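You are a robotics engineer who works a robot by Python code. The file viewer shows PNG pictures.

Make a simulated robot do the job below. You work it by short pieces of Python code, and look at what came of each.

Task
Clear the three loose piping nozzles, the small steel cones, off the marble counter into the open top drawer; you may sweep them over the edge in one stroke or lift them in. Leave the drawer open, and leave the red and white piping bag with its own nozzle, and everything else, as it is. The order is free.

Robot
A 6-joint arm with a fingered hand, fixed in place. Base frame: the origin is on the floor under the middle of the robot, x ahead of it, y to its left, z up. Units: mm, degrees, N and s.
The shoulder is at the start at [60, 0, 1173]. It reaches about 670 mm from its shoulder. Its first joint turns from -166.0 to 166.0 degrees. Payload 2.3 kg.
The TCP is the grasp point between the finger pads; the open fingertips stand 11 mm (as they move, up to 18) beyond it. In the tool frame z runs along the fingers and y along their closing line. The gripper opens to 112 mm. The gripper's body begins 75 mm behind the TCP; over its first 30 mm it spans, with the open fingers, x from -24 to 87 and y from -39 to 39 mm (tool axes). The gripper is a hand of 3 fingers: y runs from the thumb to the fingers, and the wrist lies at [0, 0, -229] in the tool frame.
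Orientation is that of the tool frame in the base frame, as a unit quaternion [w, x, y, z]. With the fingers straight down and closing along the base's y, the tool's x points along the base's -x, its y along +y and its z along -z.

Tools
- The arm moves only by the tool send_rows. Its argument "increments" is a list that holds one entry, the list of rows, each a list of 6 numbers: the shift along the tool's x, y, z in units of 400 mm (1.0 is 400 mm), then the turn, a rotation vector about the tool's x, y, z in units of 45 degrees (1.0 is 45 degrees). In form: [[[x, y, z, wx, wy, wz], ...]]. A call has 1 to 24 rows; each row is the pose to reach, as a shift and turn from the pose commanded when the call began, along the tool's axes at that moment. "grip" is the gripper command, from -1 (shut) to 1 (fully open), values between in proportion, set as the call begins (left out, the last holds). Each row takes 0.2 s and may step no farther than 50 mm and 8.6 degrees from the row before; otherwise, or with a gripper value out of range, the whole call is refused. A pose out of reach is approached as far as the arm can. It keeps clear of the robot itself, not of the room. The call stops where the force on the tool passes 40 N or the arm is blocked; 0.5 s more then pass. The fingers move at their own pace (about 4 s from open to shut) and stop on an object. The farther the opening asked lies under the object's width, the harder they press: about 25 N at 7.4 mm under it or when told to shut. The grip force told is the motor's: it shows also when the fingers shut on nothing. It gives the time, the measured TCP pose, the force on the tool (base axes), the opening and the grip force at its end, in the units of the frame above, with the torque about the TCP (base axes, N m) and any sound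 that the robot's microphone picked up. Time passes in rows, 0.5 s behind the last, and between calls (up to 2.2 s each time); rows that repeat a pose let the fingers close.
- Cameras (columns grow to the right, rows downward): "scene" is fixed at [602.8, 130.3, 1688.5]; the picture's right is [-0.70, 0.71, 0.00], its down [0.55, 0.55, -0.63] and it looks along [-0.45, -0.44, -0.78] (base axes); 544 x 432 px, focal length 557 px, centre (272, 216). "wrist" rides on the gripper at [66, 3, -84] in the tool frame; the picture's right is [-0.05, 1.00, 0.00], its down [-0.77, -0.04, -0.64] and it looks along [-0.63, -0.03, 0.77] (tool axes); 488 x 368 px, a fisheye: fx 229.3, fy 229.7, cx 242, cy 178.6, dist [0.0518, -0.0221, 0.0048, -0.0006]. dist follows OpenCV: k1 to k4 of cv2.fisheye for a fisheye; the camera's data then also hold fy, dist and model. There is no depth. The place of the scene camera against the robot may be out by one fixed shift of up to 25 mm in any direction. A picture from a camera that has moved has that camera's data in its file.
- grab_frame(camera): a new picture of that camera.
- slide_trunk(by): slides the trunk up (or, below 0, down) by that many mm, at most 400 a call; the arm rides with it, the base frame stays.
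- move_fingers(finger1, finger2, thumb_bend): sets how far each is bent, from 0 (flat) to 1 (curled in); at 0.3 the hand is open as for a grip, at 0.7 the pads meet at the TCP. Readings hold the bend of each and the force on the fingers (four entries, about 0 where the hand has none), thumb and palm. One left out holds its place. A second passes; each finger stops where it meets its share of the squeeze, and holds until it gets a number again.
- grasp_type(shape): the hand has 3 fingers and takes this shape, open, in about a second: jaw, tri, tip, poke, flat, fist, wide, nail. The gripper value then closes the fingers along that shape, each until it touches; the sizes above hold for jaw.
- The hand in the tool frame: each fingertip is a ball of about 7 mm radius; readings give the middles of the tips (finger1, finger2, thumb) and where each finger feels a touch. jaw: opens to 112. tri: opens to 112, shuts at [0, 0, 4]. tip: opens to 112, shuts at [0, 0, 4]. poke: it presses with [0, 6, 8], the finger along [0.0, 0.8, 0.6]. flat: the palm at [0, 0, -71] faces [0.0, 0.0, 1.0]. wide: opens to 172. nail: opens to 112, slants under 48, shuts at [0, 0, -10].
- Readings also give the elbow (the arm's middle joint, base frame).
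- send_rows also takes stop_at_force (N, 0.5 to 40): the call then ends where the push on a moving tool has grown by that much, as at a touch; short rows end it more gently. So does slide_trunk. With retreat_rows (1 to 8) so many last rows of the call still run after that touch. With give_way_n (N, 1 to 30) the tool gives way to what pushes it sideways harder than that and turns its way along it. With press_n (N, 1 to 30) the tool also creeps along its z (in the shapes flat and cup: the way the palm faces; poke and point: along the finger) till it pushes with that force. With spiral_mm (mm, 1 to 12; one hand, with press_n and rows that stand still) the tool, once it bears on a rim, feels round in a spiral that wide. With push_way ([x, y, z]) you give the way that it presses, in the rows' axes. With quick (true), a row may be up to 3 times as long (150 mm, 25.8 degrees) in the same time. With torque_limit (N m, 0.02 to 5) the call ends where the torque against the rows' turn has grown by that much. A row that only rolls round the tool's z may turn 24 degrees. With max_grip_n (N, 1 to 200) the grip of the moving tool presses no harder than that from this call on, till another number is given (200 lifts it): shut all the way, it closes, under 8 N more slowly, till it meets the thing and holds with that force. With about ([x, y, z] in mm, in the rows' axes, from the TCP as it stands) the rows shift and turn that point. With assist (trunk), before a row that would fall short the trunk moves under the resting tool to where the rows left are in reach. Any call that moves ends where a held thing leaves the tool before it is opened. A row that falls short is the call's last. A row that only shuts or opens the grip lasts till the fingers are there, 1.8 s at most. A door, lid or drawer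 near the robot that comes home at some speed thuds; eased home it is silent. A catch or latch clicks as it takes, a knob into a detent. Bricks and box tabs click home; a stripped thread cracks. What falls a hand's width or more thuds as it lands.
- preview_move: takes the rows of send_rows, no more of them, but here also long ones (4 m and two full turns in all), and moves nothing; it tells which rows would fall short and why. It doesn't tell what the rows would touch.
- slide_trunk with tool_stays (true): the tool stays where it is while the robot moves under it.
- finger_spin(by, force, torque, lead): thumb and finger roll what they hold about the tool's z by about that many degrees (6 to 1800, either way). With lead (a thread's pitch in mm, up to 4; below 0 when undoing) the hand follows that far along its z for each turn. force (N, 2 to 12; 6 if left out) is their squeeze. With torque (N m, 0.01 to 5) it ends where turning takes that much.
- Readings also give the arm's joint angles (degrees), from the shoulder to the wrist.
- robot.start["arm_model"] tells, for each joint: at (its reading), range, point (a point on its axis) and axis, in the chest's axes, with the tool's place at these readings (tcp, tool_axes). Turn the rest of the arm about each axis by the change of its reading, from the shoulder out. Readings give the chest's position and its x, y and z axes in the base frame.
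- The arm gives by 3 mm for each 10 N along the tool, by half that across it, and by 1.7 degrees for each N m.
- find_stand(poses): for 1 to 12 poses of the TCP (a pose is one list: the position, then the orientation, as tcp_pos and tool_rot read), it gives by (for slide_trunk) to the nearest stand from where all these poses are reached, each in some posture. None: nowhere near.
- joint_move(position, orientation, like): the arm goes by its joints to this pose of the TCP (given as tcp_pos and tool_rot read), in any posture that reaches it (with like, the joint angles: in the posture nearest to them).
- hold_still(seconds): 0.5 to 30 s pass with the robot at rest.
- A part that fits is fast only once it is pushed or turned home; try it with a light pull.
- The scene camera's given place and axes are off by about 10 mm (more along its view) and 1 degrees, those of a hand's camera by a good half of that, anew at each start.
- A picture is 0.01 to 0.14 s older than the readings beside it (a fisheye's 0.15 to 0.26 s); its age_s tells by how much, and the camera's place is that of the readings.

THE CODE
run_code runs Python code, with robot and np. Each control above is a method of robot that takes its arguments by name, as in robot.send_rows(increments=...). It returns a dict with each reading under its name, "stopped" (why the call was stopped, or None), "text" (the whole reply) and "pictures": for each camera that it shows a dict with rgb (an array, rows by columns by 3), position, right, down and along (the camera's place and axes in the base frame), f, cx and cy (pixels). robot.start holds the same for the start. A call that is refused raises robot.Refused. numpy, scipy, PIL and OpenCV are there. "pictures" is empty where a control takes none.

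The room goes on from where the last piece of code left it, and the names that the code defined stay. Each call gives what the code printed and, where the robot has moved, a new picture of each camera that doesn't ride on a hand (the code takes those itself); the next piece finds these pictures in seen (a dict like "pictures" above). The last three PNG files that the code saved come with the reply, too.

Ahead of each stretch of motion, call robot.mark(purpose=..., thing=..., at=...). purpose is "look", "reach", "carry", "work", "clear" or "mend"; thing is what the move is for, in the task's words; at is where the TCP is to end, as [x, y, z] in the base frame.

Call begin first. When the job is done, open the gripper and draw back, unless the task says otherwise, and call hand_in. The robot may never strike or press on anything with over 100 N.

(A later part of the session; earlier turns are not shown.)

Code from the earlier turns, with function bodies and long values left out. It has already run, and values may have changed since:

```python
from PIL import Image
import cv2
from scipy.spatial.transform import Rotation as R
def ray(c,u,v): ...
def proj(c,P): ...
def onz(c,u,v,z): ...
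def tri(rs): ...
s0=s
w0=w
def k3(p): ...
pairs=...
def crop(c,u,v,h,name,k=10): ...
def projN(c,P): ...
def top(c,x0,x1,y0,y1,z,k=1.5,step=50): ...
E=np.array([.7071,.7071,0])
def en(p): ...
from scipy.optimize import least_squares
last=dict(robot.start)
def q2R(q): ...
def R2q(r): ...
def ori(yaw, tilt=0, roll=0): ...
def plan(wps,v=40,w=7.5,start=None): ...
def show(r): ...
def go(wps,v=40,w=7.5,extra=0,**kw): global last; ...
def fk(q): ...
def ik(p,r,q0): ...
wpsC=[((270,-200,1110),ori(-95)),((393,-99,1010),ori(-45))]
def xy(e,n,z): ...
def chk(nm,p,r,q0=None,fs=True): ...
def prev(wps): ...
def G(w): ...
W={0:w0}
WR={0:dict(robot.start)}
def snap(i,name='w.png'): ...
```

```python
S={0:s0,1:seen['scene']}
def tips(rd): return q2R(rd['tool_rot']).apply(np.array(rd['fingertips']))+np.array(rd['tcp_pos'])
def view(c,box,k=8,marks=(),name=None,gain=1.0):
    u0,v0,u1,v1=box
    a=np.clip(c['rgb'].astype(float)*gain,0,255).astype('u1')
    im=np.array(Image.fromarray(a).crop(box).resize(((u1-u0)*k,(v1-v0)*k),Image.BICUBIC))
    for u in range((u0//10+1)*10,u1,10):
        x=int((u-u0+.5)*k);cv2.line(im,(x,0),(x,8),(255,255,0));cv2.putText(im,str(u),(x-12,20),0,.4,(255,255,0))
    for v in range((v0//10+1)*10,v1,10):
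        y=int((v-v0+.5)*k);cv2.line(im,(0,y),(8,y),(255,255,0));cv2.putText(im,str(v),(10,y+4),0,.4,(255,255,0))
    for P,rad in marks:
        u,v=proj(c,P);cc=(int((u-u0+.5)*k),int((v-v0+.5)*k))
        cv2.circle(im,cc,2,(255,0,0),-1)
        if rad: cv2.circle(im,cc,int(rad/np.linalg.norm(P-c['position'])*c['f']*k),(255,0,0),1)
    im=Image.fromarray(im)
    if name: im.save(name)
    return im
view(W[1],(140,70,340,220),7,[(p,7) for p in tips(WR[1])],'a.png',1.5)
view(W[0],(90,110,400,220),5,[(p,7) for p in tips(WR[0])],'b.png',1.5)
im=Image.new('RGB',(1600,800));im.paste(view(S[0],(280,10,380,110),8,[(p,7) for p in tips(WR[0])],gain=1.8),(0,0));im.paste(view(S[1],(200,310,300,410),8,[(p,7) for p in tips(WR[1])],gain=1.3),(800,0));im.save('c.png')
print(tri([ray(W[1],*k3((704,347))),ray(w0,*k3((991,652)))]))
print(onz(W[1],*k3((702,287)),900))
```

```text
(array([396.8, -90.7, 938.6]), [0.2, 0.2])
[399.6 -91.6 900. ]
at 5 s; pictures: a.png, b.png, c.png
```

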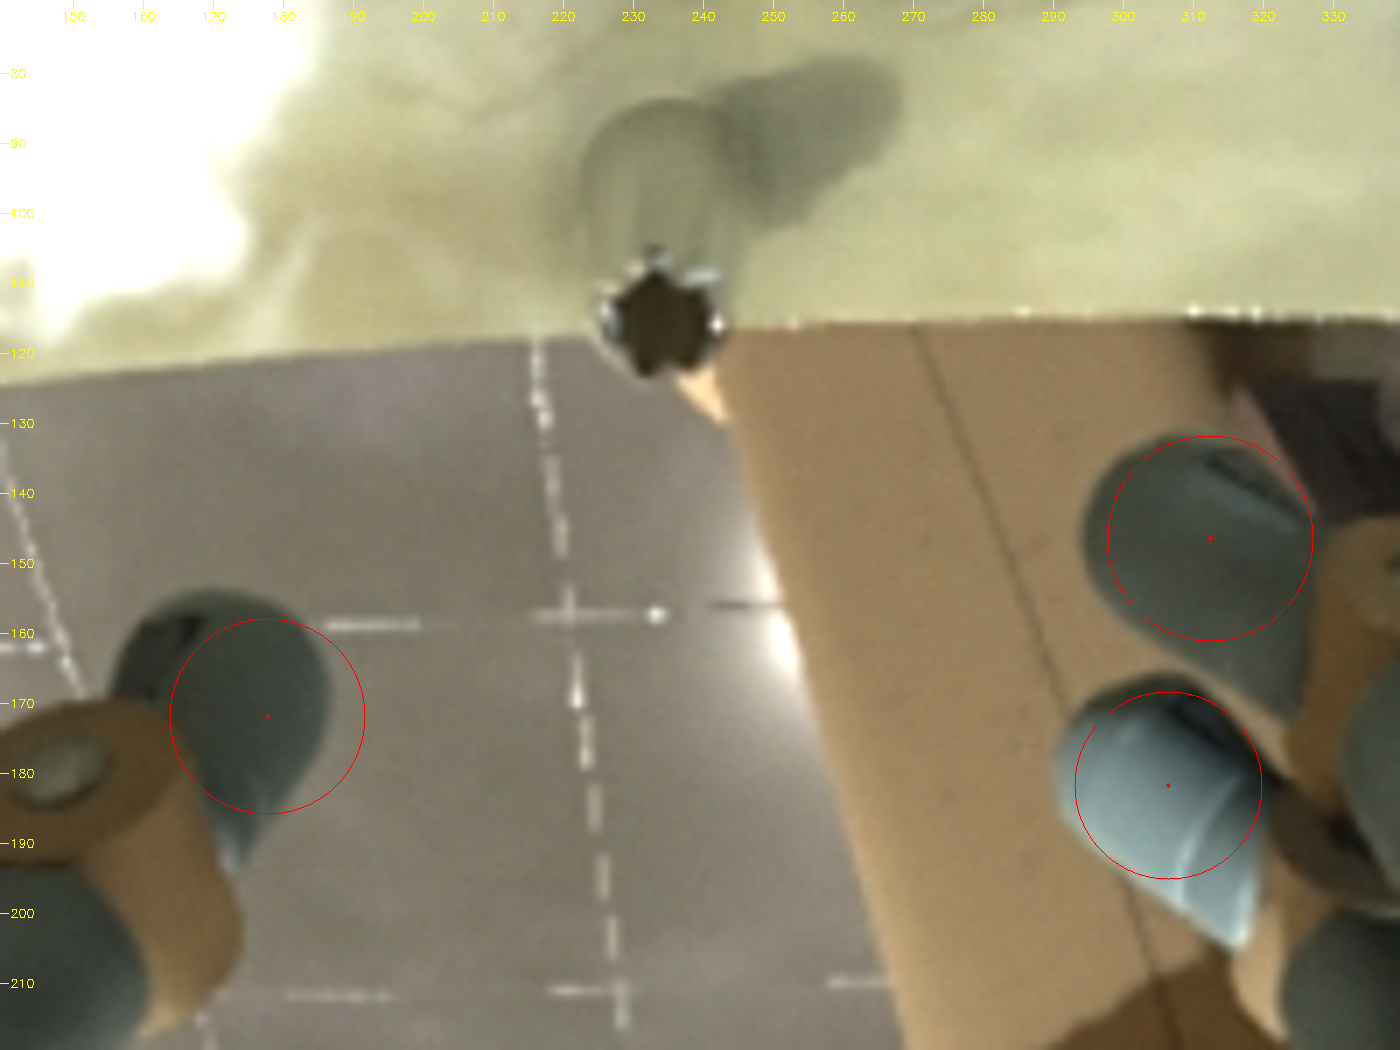

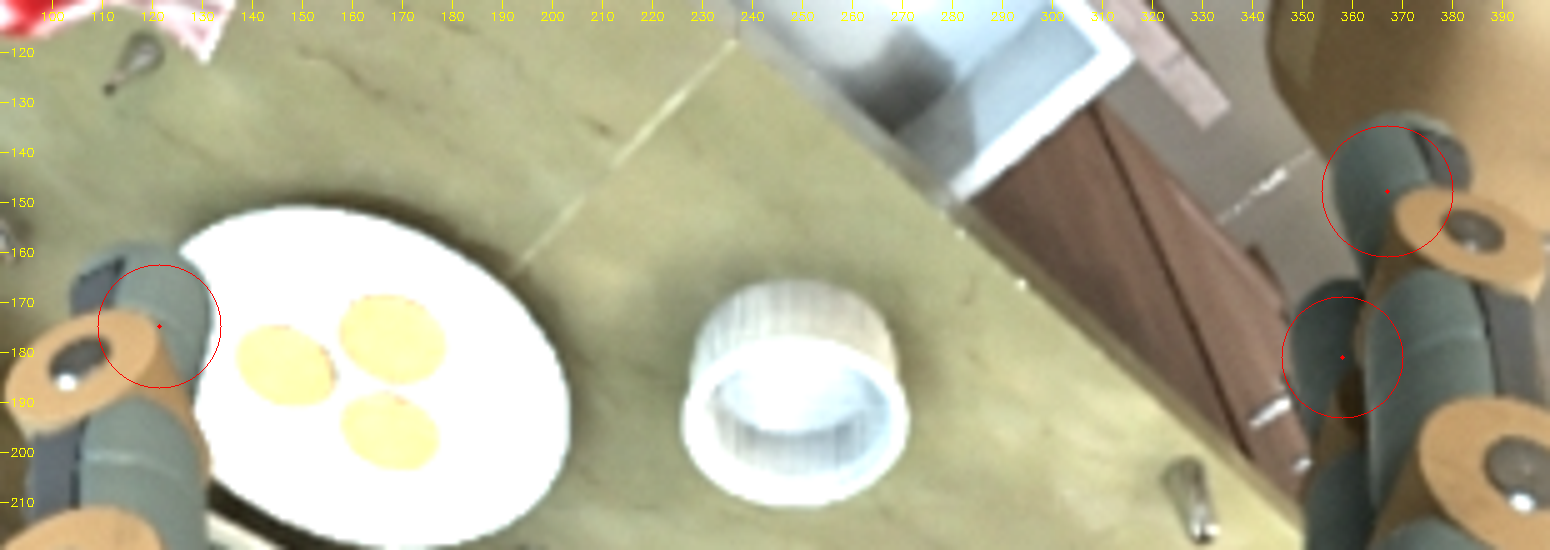

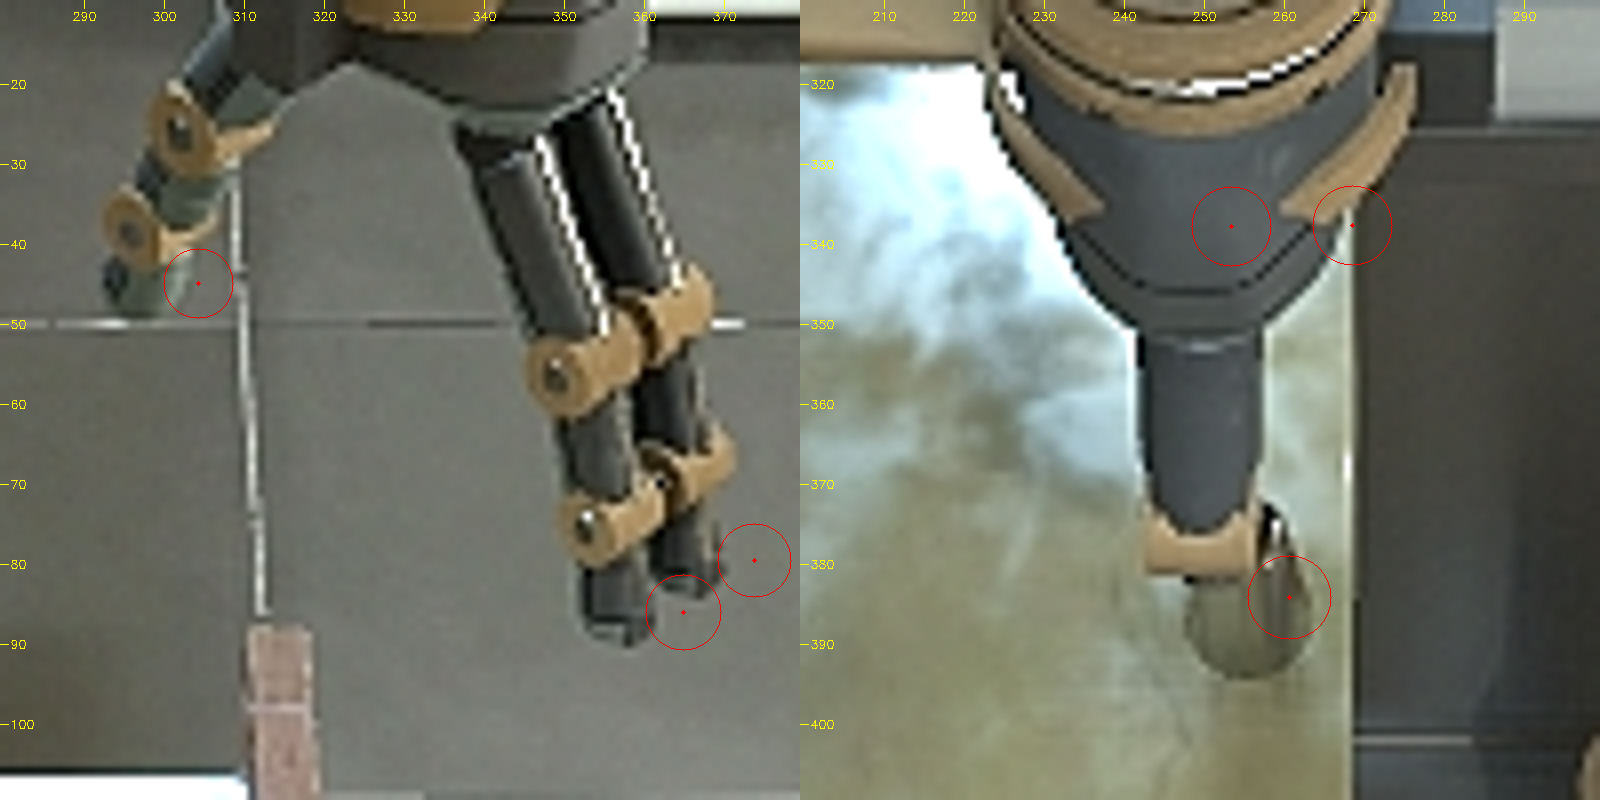

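```python
obs={}
for k,(a,b) in pairs.items():
    if k in('ramekin top','bagtip','handle end'): continue
    obs[k]={'s':k3(a),0:k3(b)}
obs['nozA base']['s']=(194.8,150.8);obs['nozA tip']['s']=(192.9,140)
obs['nozB base']['s']=(101.6,270.3);obs['nozB tip']['s']=(98,261)
obs['nozC base']['s']=(255.5,387.5);obs['nozC tip']['s']=(255.3,375.3)
obs['nozC base'][0]=(326.5,204.3);obs['nozC tip'][0]=(330.3,216.3)
obs['nozB base'][0]=(195.3,220.7);obs['nozB tip'][0]=(194,230)
obs['nozA base'][0]=(118.2,119.7);obs['nozA tip'][0]=(111.4,127.3)
obs['nozC base'][1]=(234.5,95);obs['nozC tip'][1]=(233.8,115.5)
obs['drawer corner'][1]=k3((1072,472));del obs['drawer corner'][1]
known=[(0,tips(WR[0])[0],(369,145.5)),(0,tips(WR[0])[1],(359.8,178)),(0,tips(WR[0])[2],(118.5,170.5)),
(1,tips(WR[1])[0],(308.7,146)),(1,tips(WR[1])[1],(303.8,179.3)),(1,tips(WR[1])[2],(171.5,168.7)),
('s',tips(WR[0])[0],(356.5,85.8)),('s',tips(WR[0])[1],(365.2,79.8)),('s',tips(WR[0])[2],(297,44.8))]
oncounter=['nozA base','nozB base','nozC base','seam edge']
vert=[('nozA base','nozA tip'),('nozB base','nozB tip'),('nozC base','nozC tip')]
def adj(c,x):
    M=np.c_[c['right'],c['down'],c['along']];M2=M@R.from_rotvec(np.radians(x[3:6])).as_matrix()
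    d=dict(c);d['position']=np.array(c['position'])+M@x[:3];d['right'],d['down'],d['along']=M2.T;return d
def BA(verbose=True):
    global XS,XW,PT,ZC
    names=list(obs)
    def cam0(i): return s0 if i=='s' else W[i]
    P0=np.array([tri([ray(cam0(i),*uv) for i,uv in obs[k].items()])[0] for k in names])
    def res(x):
        cams={i:adj(W[i],x[6:12]) for i in W};cams['s']=adj(s0,x[:6]);P=dict(zip(names,x[13:].reshape(-1,3)))
        r=[x[:3]/15,x[3:6]/.8,x[6:9]/3.5,x[9:12]/.5]
        for k in names:
            for i,uv in obs[k].items(): r.append((proj(cams[i],P[k])-uv)/.7)
        for i,p,uv in known: r.append((proj(cams[i],p)-uv)/(1 if i=='s' else 2))
        r.append([(proj(cams['s'],tips(WR[1])[2])[0]-249.5)/1])
        r.append([(P[k][2]-x[12])/.7 for k in oncounter])
        for a,b in vert: r.append((P[a]-P[b])[:2]/.3)
        return np.concatenate(r)
    o=least_squares(res,np.r_[np.zeros(12),900,P0.ravel()],loss='soft_l1');x=o.x
    XS,XW,ZC=x[:6],x[6:12],x[12];PT=dict(zip(names,x[13:].reshape(-1,3)))
    sd=np.sqrt(np.diag(np.linalg.inv(o.jac.T@o.jac)))
    print('scene',XS,'wrist',XW,'z',round(ZC,1),'+-',round(sd[12],1),'cost',round(o.cost,1))
    if verbose:
        for k in names: print(k,PT[k],en(PT[k]),{i:np.round(proj(cam(i),PT[k])-uv,1).tolist() for i,uv in obs[k].items()})
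def cam(i): return adj(s0,XS) if i=='s' else adj(W[i],XW)
BA()
```

```text
scene [ 13.7  -4.8 -19.5  -0.8  -0.1  -0.4] wrist [ 1.9  1.4  2.1  0.1 -0.2 -0.1] z 896.3 +- 3.5 cost 39.3
nozA base [ 143.1 -533.   896.4] [-275.7 -478.1  896.4] {'s': [-0.2, 0.2], 0: [0.2, -0.0]}
nozA tip [ 143.2 -533.   927.7] [-275.6 -478.1  927.7] {'s': [-0.0, -0.1], 0: [-0.1, -0.3]}
nozB base [ 441.  -424.8  896.4] [  11.5 -612.2  896.4] {'s': [0.0, -0.0], 0: [0.6, -0.2]}
nozB tip [ 441.  -424.7  926.1] [  11.5 -612.1  926.1] {'s': [-0.6, -0.3], 0: [0.2, -0.6]}
nozC base [395.6 -90.4 896.2] [ 215.8 -343.7  896.2] {'s': [0.0, -0.3], 0: [-0.5, -0.4], 1: [0.4, 0.7]}
nozC tip [395.4 -90.4 939.8] [ 215.6 -343.5  939.8] {'s': [-0.3, 0.3], 0: [0.3, 0.6], 1: [-0.3, -0.2]}
redtip [ -45.9 -588.9  898.9] [-448.9 -383.9  898.9] {'s': [0.0, 0.0], 0: [-0.0, 0.0]}
cookie1 [ 299.6 -514.3  906.2] [-151.8 -575.5  906.2] {'s': [0.1, 0.1], 0: [-0.2, 0.1]}
cookie2 [ 285.3 -457.4  905.6] [-121.7 -525.2  905.6] {'s': [0.2, 0.2], 0: [-0.3, 0.2]}
cookie3 [ 342.  -473.6  905.9] [ -93.  -576.7  905.9] {'s': [0.2, 0.2], 0: [-0.4, 0.2]}
spoon end [ 116.6 -706.7  896.6] [-417.3 -582.2  896.6] {'s': [0.1, 0.3], 0: [-0.3, 0.1]}
handle1 hole [ -22.3 -445.2  767.6] [-330.6 -299.   767.6] {'s': [-0.3, -0.1], 0: [0.3, -0.2]}
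handle2 hole [  57.6 -363.6  763.2] [-216.4 -297.8  763.2] {'s': [0.2, 0.1], 0: [-0.2, 0.1]}
drawer corner [ 199.4 -130.7  834.6] [  48.6 -233.5  834.6] {'s': [-0.6, -0.1], 0: [0.7, -0.3]}
seam edge [ 160.5 -299.6  896.2] [ -98.4 -325.3  896.2] {'s': [0.8, 0.0], 0: [-0.4, 0.5]}
bag corner [ 119.2 -481.2  897.8] [-256.  -424.5  897.8] {'s': [-0.4, -0.3], 0: [0.5, -0.2]}
bag corner2 [ 150.4 -504.8  898.1] [-250.6 -463.3  898.1] {'s': [0.1, 0.1], 0: [-0.1, 0.1]}
at 5 s; pictures: none, as the robot has not moved
```

```python
pC=np.array([395.5,-90.4,921])+1.2*E
robot.mark(purpose='reach',thing='loose piping nozzle near the counter edge',at=pC.round(1).tolist())
go([(pC+[0,0,45],ori(-45)),(pC,ori(-45))],v=22,grip=G(42))
snap(2)
view(cam(2),(140,110,340,240),7,[(p,7) for p in tips(WR[2])]+[(PT['nozC base'],11),(PT['nozC tip'],7)],'a.png',1.3)
```

```text
{'stopped': None, 'clock': 6.4, 'tcp_pos': [396.2, -93.0, 920.5], 'tool_rot': [0.0, 0.925, -0.38, -0.003], 'ft_force': [0.2, -0.2, 0.2], 'grip_width': 41.6, 'grip_force': 0.1, 'finger forces': [0.0, 0.0, 0.0, 0.0, 0.1, 0.1], 'fingertips': [[9.7, 26.9, 4.1], [-10.2, 26.9, 3.9], [0.4, -29.1, 4.0]], 'joint angles': [15.4, 50.4, 0.0, 91.2, -11.7, 45.1, 107.5], 'chest position': [1.1, 0.9, 1173.1]}
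at 6 s; pictures: scene, w.png, a.png
```

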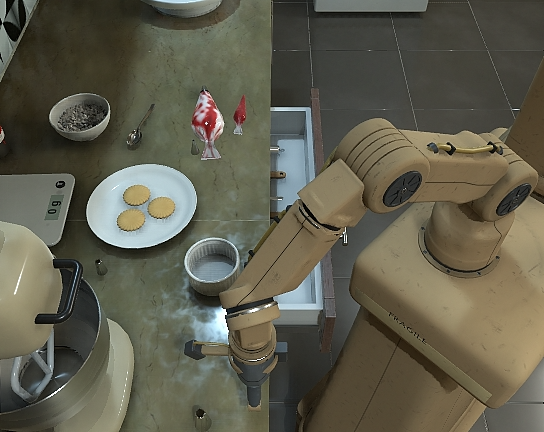

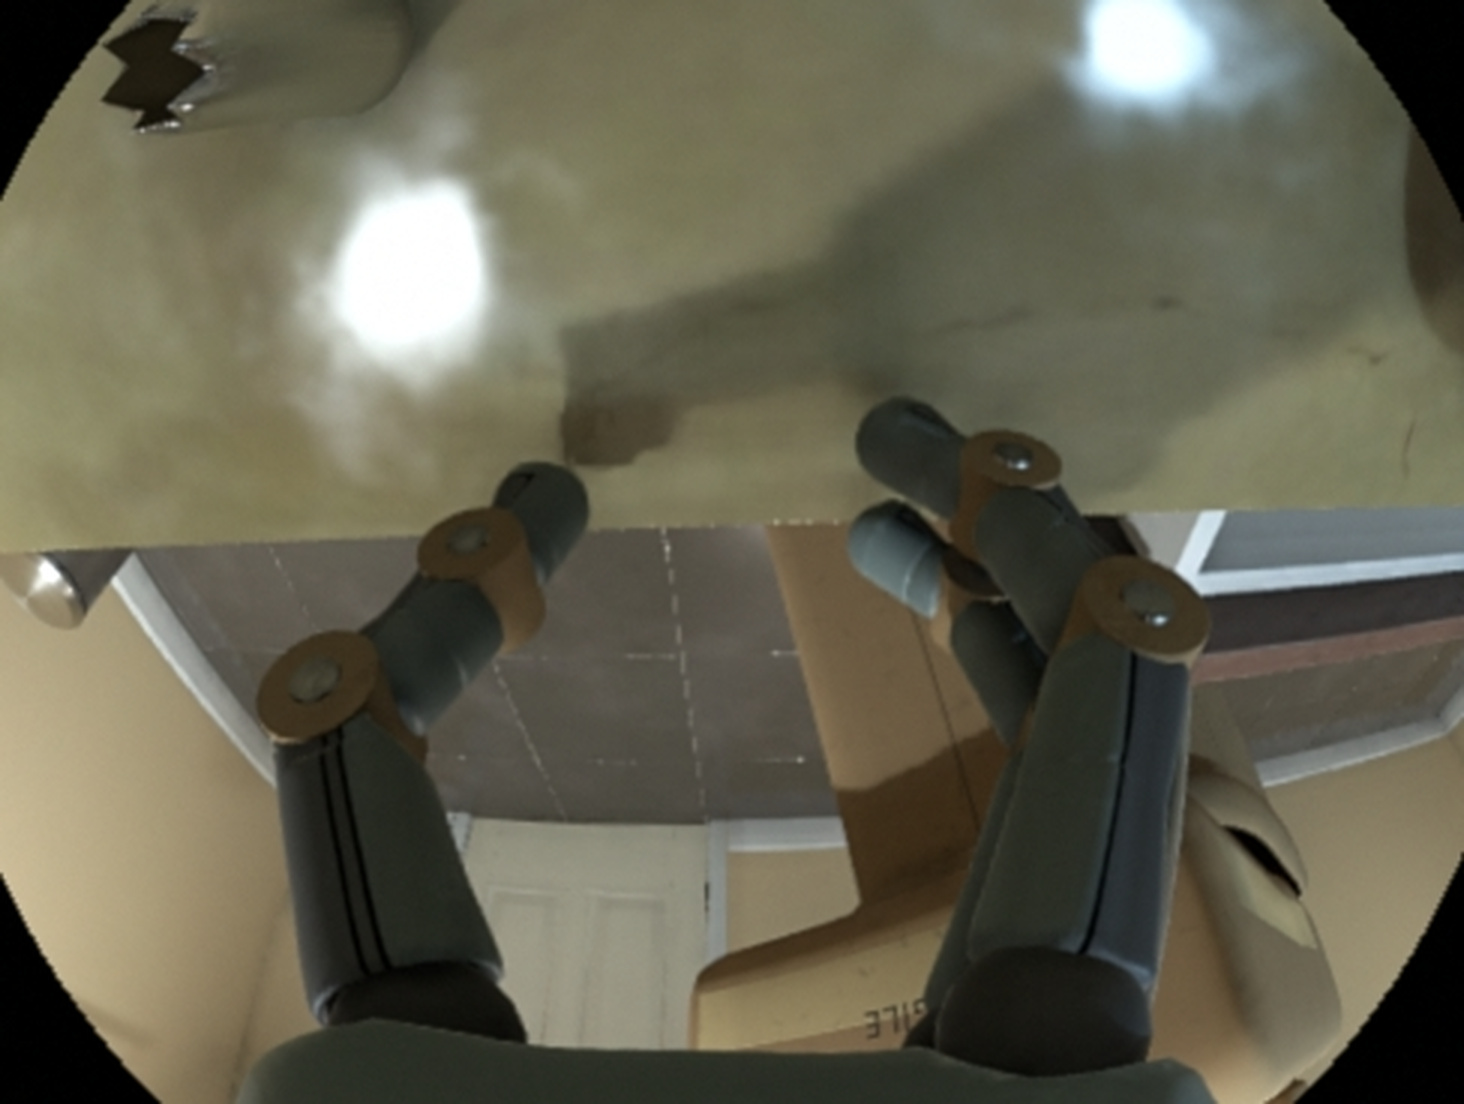

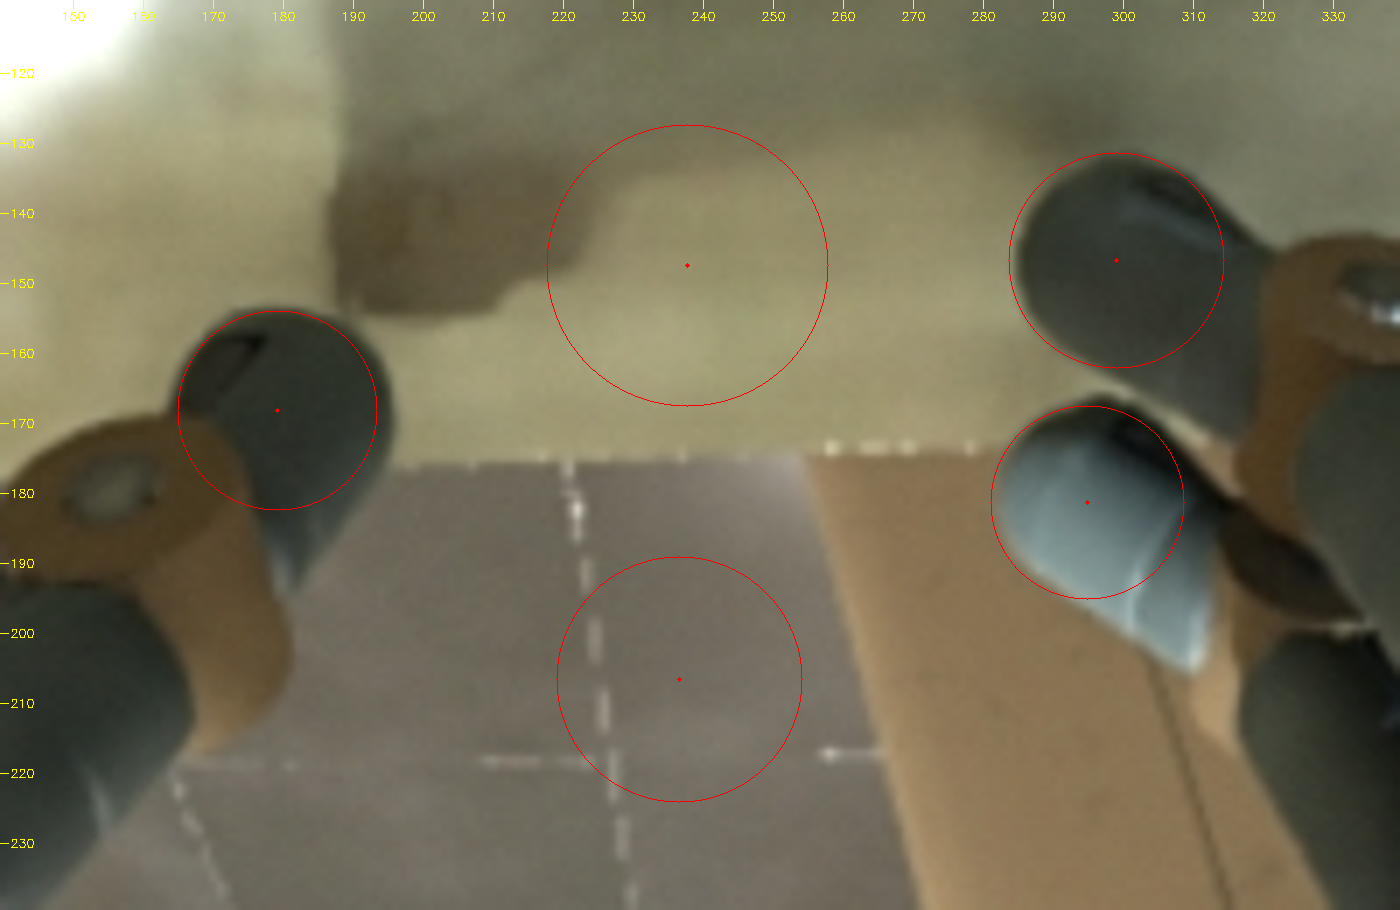

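```python
print(last['text'])
S[2]=robot.grab_frame(camera='scene')['pictures']['scene']
snap(3,'w.png')
im=Image.new('RGB',(1800,800));im.paste(view(S[2],(170,385,235,432),10),(0,0));im.paste(view(W[3],(20,0,160,70),8,gain=1.6),(660,0));im.save('c.png')
Image.fromarray(S[2]['rgb']).resize((1632,1296),Image.LANCZOS).save('s.png')
```

```text
clock: 6.4
tcp_pos: [396.2, -93.0, 920.5]
tool_rot: [0.0, 0.925, -0.38, -0.003]
ft_force: [0.2, -0.2, 0.2]
torque: [-0.02, 0.0, 0.01]
grip_width: 41.6
grip_force: 0.1
shape: jaw
bend: [0.56, 0.56, 0.55]
finger forces: [0.0, 0.0, 0.0, 0.0, 0.1, 0.1]
fingertips: [[9.7, 26.9, 4.1], [-10.2, 26.9, 3.9], [0.4, -29.1, 4.0]]
joint angles: [15.4, 50.4, 0.0, 91.2, -11.7, 45.1, 107.5]
elbow: [250.3, -50.7, 1295.1]
joints allow a turn about the tool's z of: [60.0, -280.0]
trunk travel left (down, up): [-528.0, 62.0]
chest position: [1.1, 0.9, 1173.1]
chest axes: [[1.0, 0.0, 0.0002], [0.0, 1.0, -0.0008], [-0.0002, 0.0008, 1.0]]
at 6 s; pictures: w.png, c.png, s.png
```

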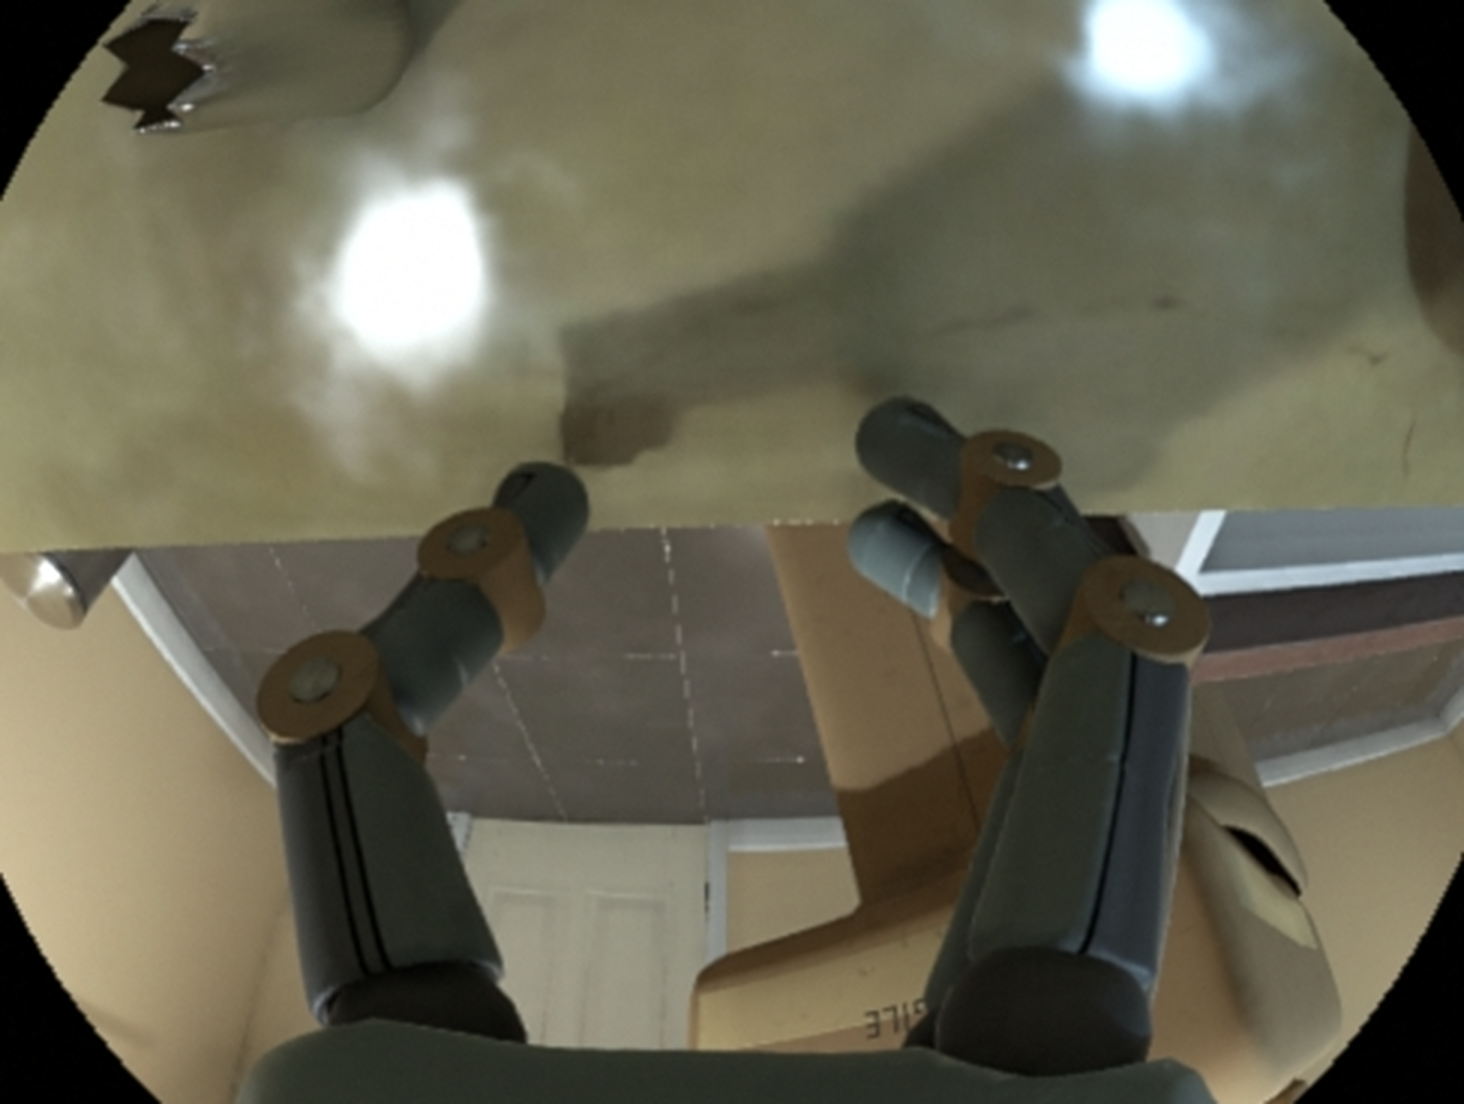

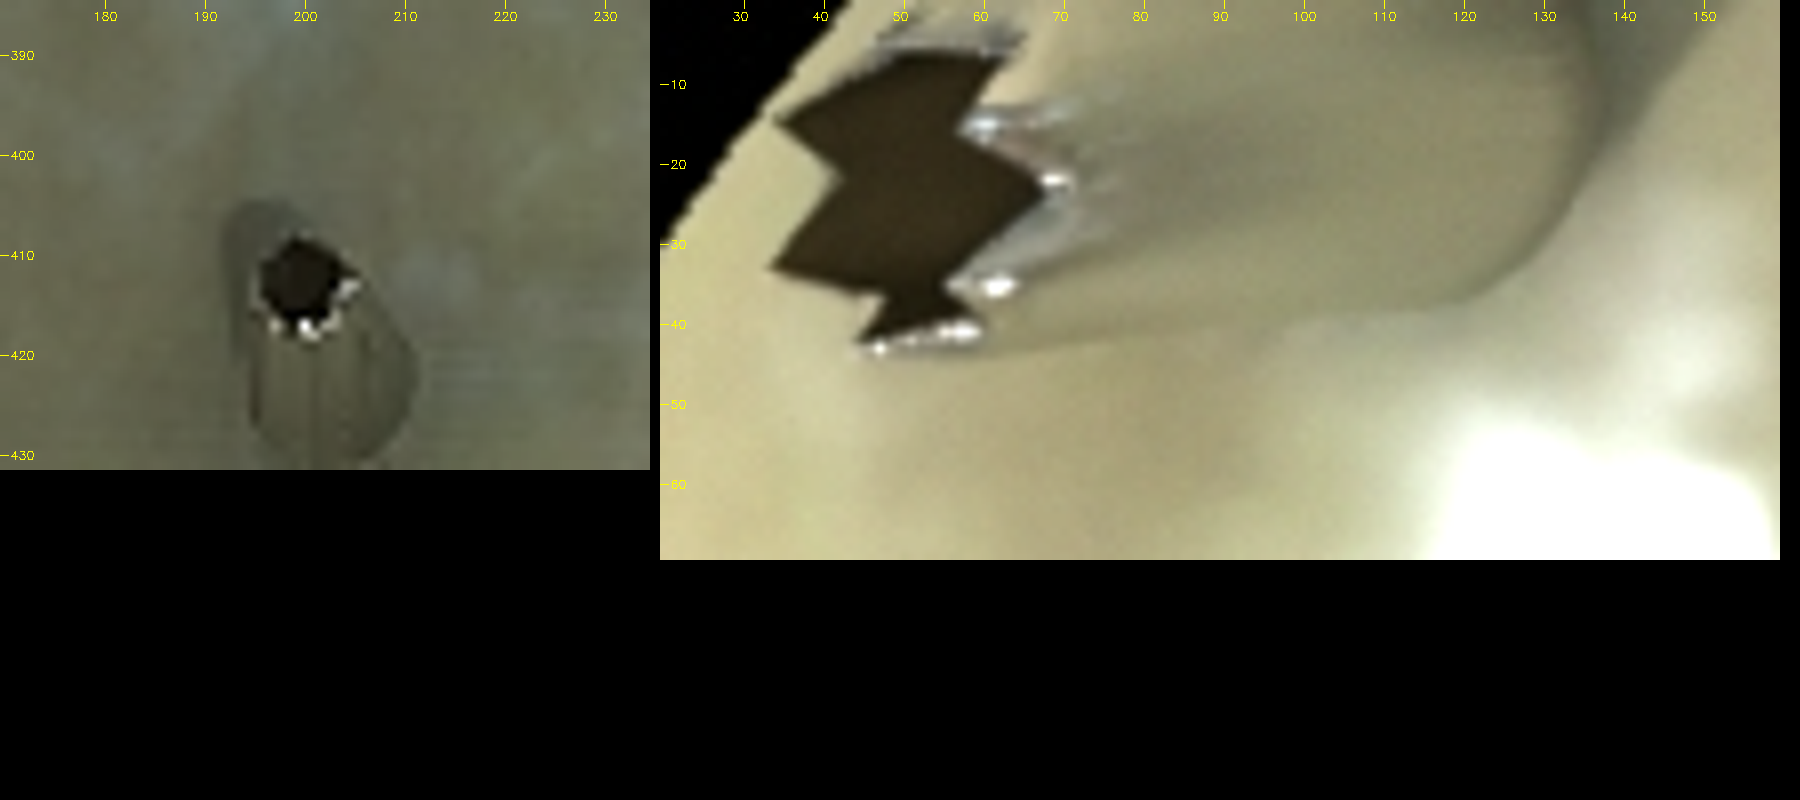

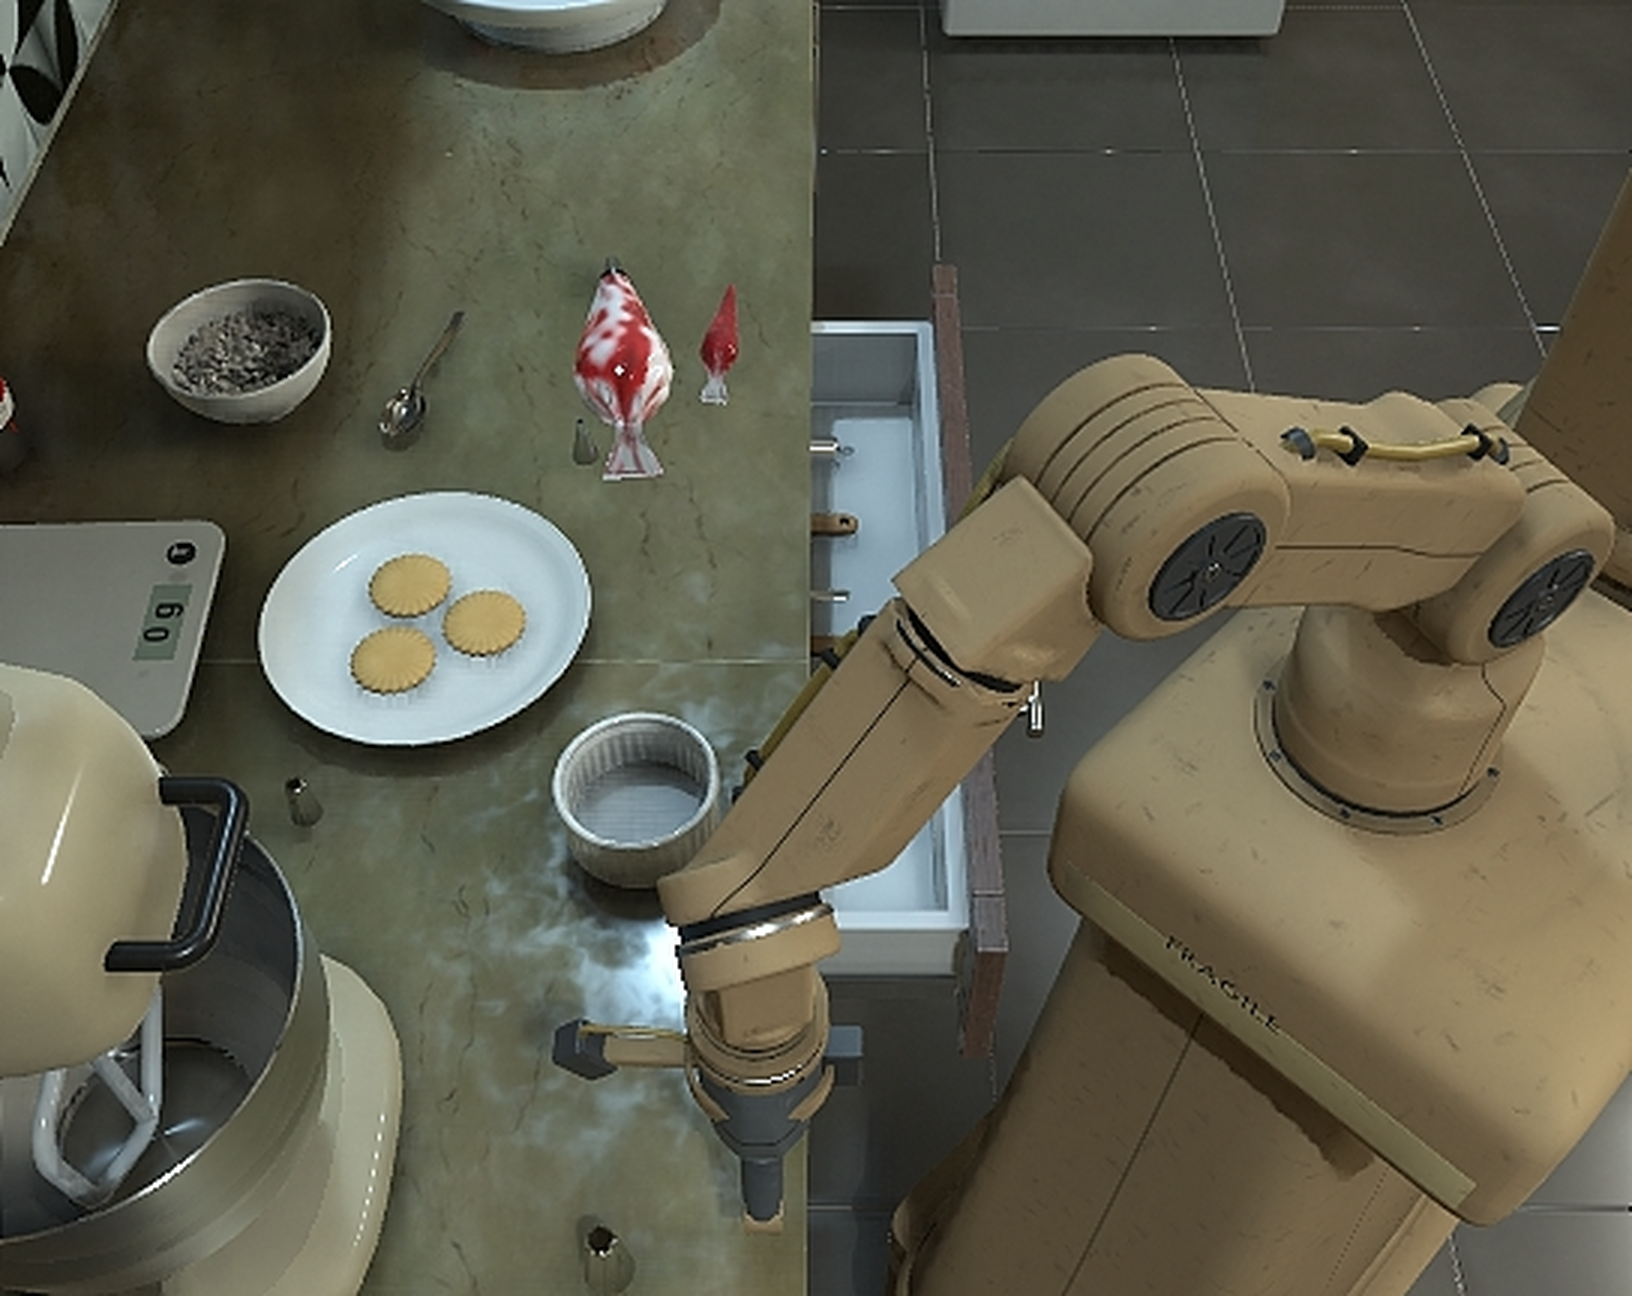

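```python
obs['C2 tip']={'s':(199.5,413),3:(52,22)}
obs['m1']={1:k3((975,198)),3:k3((1165,302))}
obs['m2']={1:k3((1157,234)),3:k3((1374,357))}
obs['m3']={1:k3((1208,293)),3:k3((1410,437))}
oncounter+=['m1','m2','m3']
known+=[(3,tips(WR[3])[0],(299.7,146.3)),(3,tips(WR[3])[1],(295.8,179.5)),(3,tips(WR[3])[2],(180.3,168))]
BA(False)
for k in ['C2 tip','nozC tip','m1','m2','m3','nozA base','nozB base']: print(k,PT[k],{i:np.round(proj(cam(i),PT[k])-uv,1).tolist() for i,uv in obs[k].items()})
print(onz(cam('s'),202.8,423,ZC),onz(cam(3),112,13,ZC))
for i,uv in [(3,(237,174.8)),(1,(270,116)),('s',(268.5,390)),('s',(269.5,150))]: print('edge',en(onz(cam(i),*uv,ZC)))
for k,(a,b) in {'front top outer corner':((1006,950),(1008,394)),'front top inner corner':((977,950),(992,407)),'mixer handle a':((240,790),(785,1032)),'mixer handle b':((200,960),(868,1035))}.items():
    p,e=tri([ray(cam('s'),*k3(a)),ray(cam(0),*k3(b))]);print(k,p,en(p),e)
# bowl rim: circle fit from both views
ps=[k3(p) for p in [(250,828),(290,890),(303,970),(280,1065),(220,1140),(140,1200),(30,1243)]]
pw=[k3(p) for p in [(640,927),(680,907),(750,902),(820,905),(863,930),(840,953),(670,955)]]
def rr(x): return [np.linalg.norm(onz(cam('s'),*p,x[2])[:2]-x[:2])-x[3] for p in ps]+[.2*(np.linalg.norm(onz(cam(0),*p,x[2])[:2]-x[:2])-x[3]) for p in pw]
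o=least_squares(rr,[600,-280,1080,100]);print('bowl rim',o.x,o.fun)
```

```text
scene [  7.2  -4.3 -16.6  -0.7   0.3  -0.3] wrist [ 1.4  1.7  3.   0.1 -0.   0.2] z 898.3 +- 1.7 cost 50.4
C2 tip [ 485.3 -107.8  938.7] {'s': [-0.2, -0.0], 3: [0.0, 0.0]}
nozC tip [395.4 -90.9 941.5] {'s': [-0.2, 0.5], 0: [0.2, 0.9], 1: [-0.1, -0.2]}
m1 [ 359.7 -166.9  898.4] {1: [1.3, -2.2], 3: [-0.6, 0.4]}
m2 [ 311.5 -206.3  898.4] {1: [0.6, -2.2], 3: [-0.5, 0.5]}
m3 [ 278.9 -211.6  898.5] {1: [1.2, -0.6], 3: [-1.1, 0.2]}
nozA base [ 141.7 -529.7  898.3] {'s': [-0.2, 0.2], 0: [0.1, 0.1]}
nozB base [ 438.5 -423.4  898.2] {'s': [0.0, -0.2], 0: [0.5, 0.1]}
[ 484.8 -106.5  898.3] [ 485.5 -107.7  898.3]
edge [ 217.2 -326.1  898.3]
edge [ 184.5 -323.   898.3]
edge [ 219.5 -324.7  898.3]
edge [-277.9 -323.1  898.3]
front top outer corner [208.4 -93.3 866.9] [  81.4 -213.3  866.9] [0.2, 0.2]
front top inner corner [ 219.4 -104.2  866.7] [  81.4 -228.8  866.7] [0.5, 0.5]
mixer handle a [ 508.6 -259.6 1183. ] [ 176.1 -543.2 1183. ] [8.4, 8.4]
mixer handle b [ 557.8 -200.4 1184.9] [ 252.7 -536.1 1184.9] [2.2, 2.2]
bowl rim [ 599.6 -288.9 1087.2   99.8] [ 1.5 -1.  -1.   1.3 -0.1 -0.4  0.5 -0.1  0.3 -1.  -0.4 -0.7  0.  -1.6]
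at 6 s; pictures: none, as the robot has not moved
```

```python
CMD=(np.array([395.9,-91.8,920.4]),ori(-44.8))
def go(wps,v=40,w=7.5,extra=0,pre=0,dry=False,**kw):
    global last,CMD
    rows,poses=plan(wps,v,w,CMD);rows=[[0.]*6]*pre+rows+[rows[-1]]*extra
    assert len(rows)<=24,len(rows)
    t=robot.preview_move(increments=[rows])['text']
    if dry or not t.startswith('every row'):
        print(len(rows),t);q=last['joint angles']
        for p,r in poses:
            q,e=ik(p,r,q);print(p,en(p)[:2],q,round(e,1))
        return None
    last=robot.send_rows(increments=[rows],**kw);show(last)
    CMD=poses[-1] if not last['stopped'] else (np.array(last['tcp_pos']),q2R(last['tool_rot']))
    print('cmd',CMD[0]);return last
rC=ori(-15,8)
pC=np.array([485.3,-107.2,918])-rC.apply([0,.8,4])
robot.mark(purpose='reach',thing='loose piping nozzle, at its new place on the counter',at=pC.round(1).tolist())
go([((430,-97,955),ori(-28,4)),((474,-103,952),rC),(pC,rC)],v=22)
snap(4)
view(cam(4),(140,100,340,240),7,[(p,7) for p in tips(WR[4])]+[(np.array([485.3,-107.6,ZC]),11),(np.array([485.3,-107.6,940]),7)],'a.png',1.3)
```

```text
{'stopped': None, 'clock': 8.4, 'tcp_pos': [484.4, -106.0, 920.7], 'tool_rot': [0.007, 0.989, -0.129, 0.068], 'ft_force': [0.0, -0.1, 0.4], 'grip_width': 41.6, 'grip_force': 0.2, 'finger forces': [0.1, 0.1, 0.0, 0.0, 0.0, 0.1], 'fingertips': [[9.7, 26.9, 4.1], [-10.2, 26.9, 3.9], [0.4, -29.1, 4.0]], 'joint angles': [14.2, 63.5, 0.0, 62.7, -14.0, 53.7, 76.4], 'chest position': [1.2, 0.9, 1173.1]}
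cmd [ 485.  -106.3  922. ]
at 8 s; pictures: scene, w.png, a.png
```

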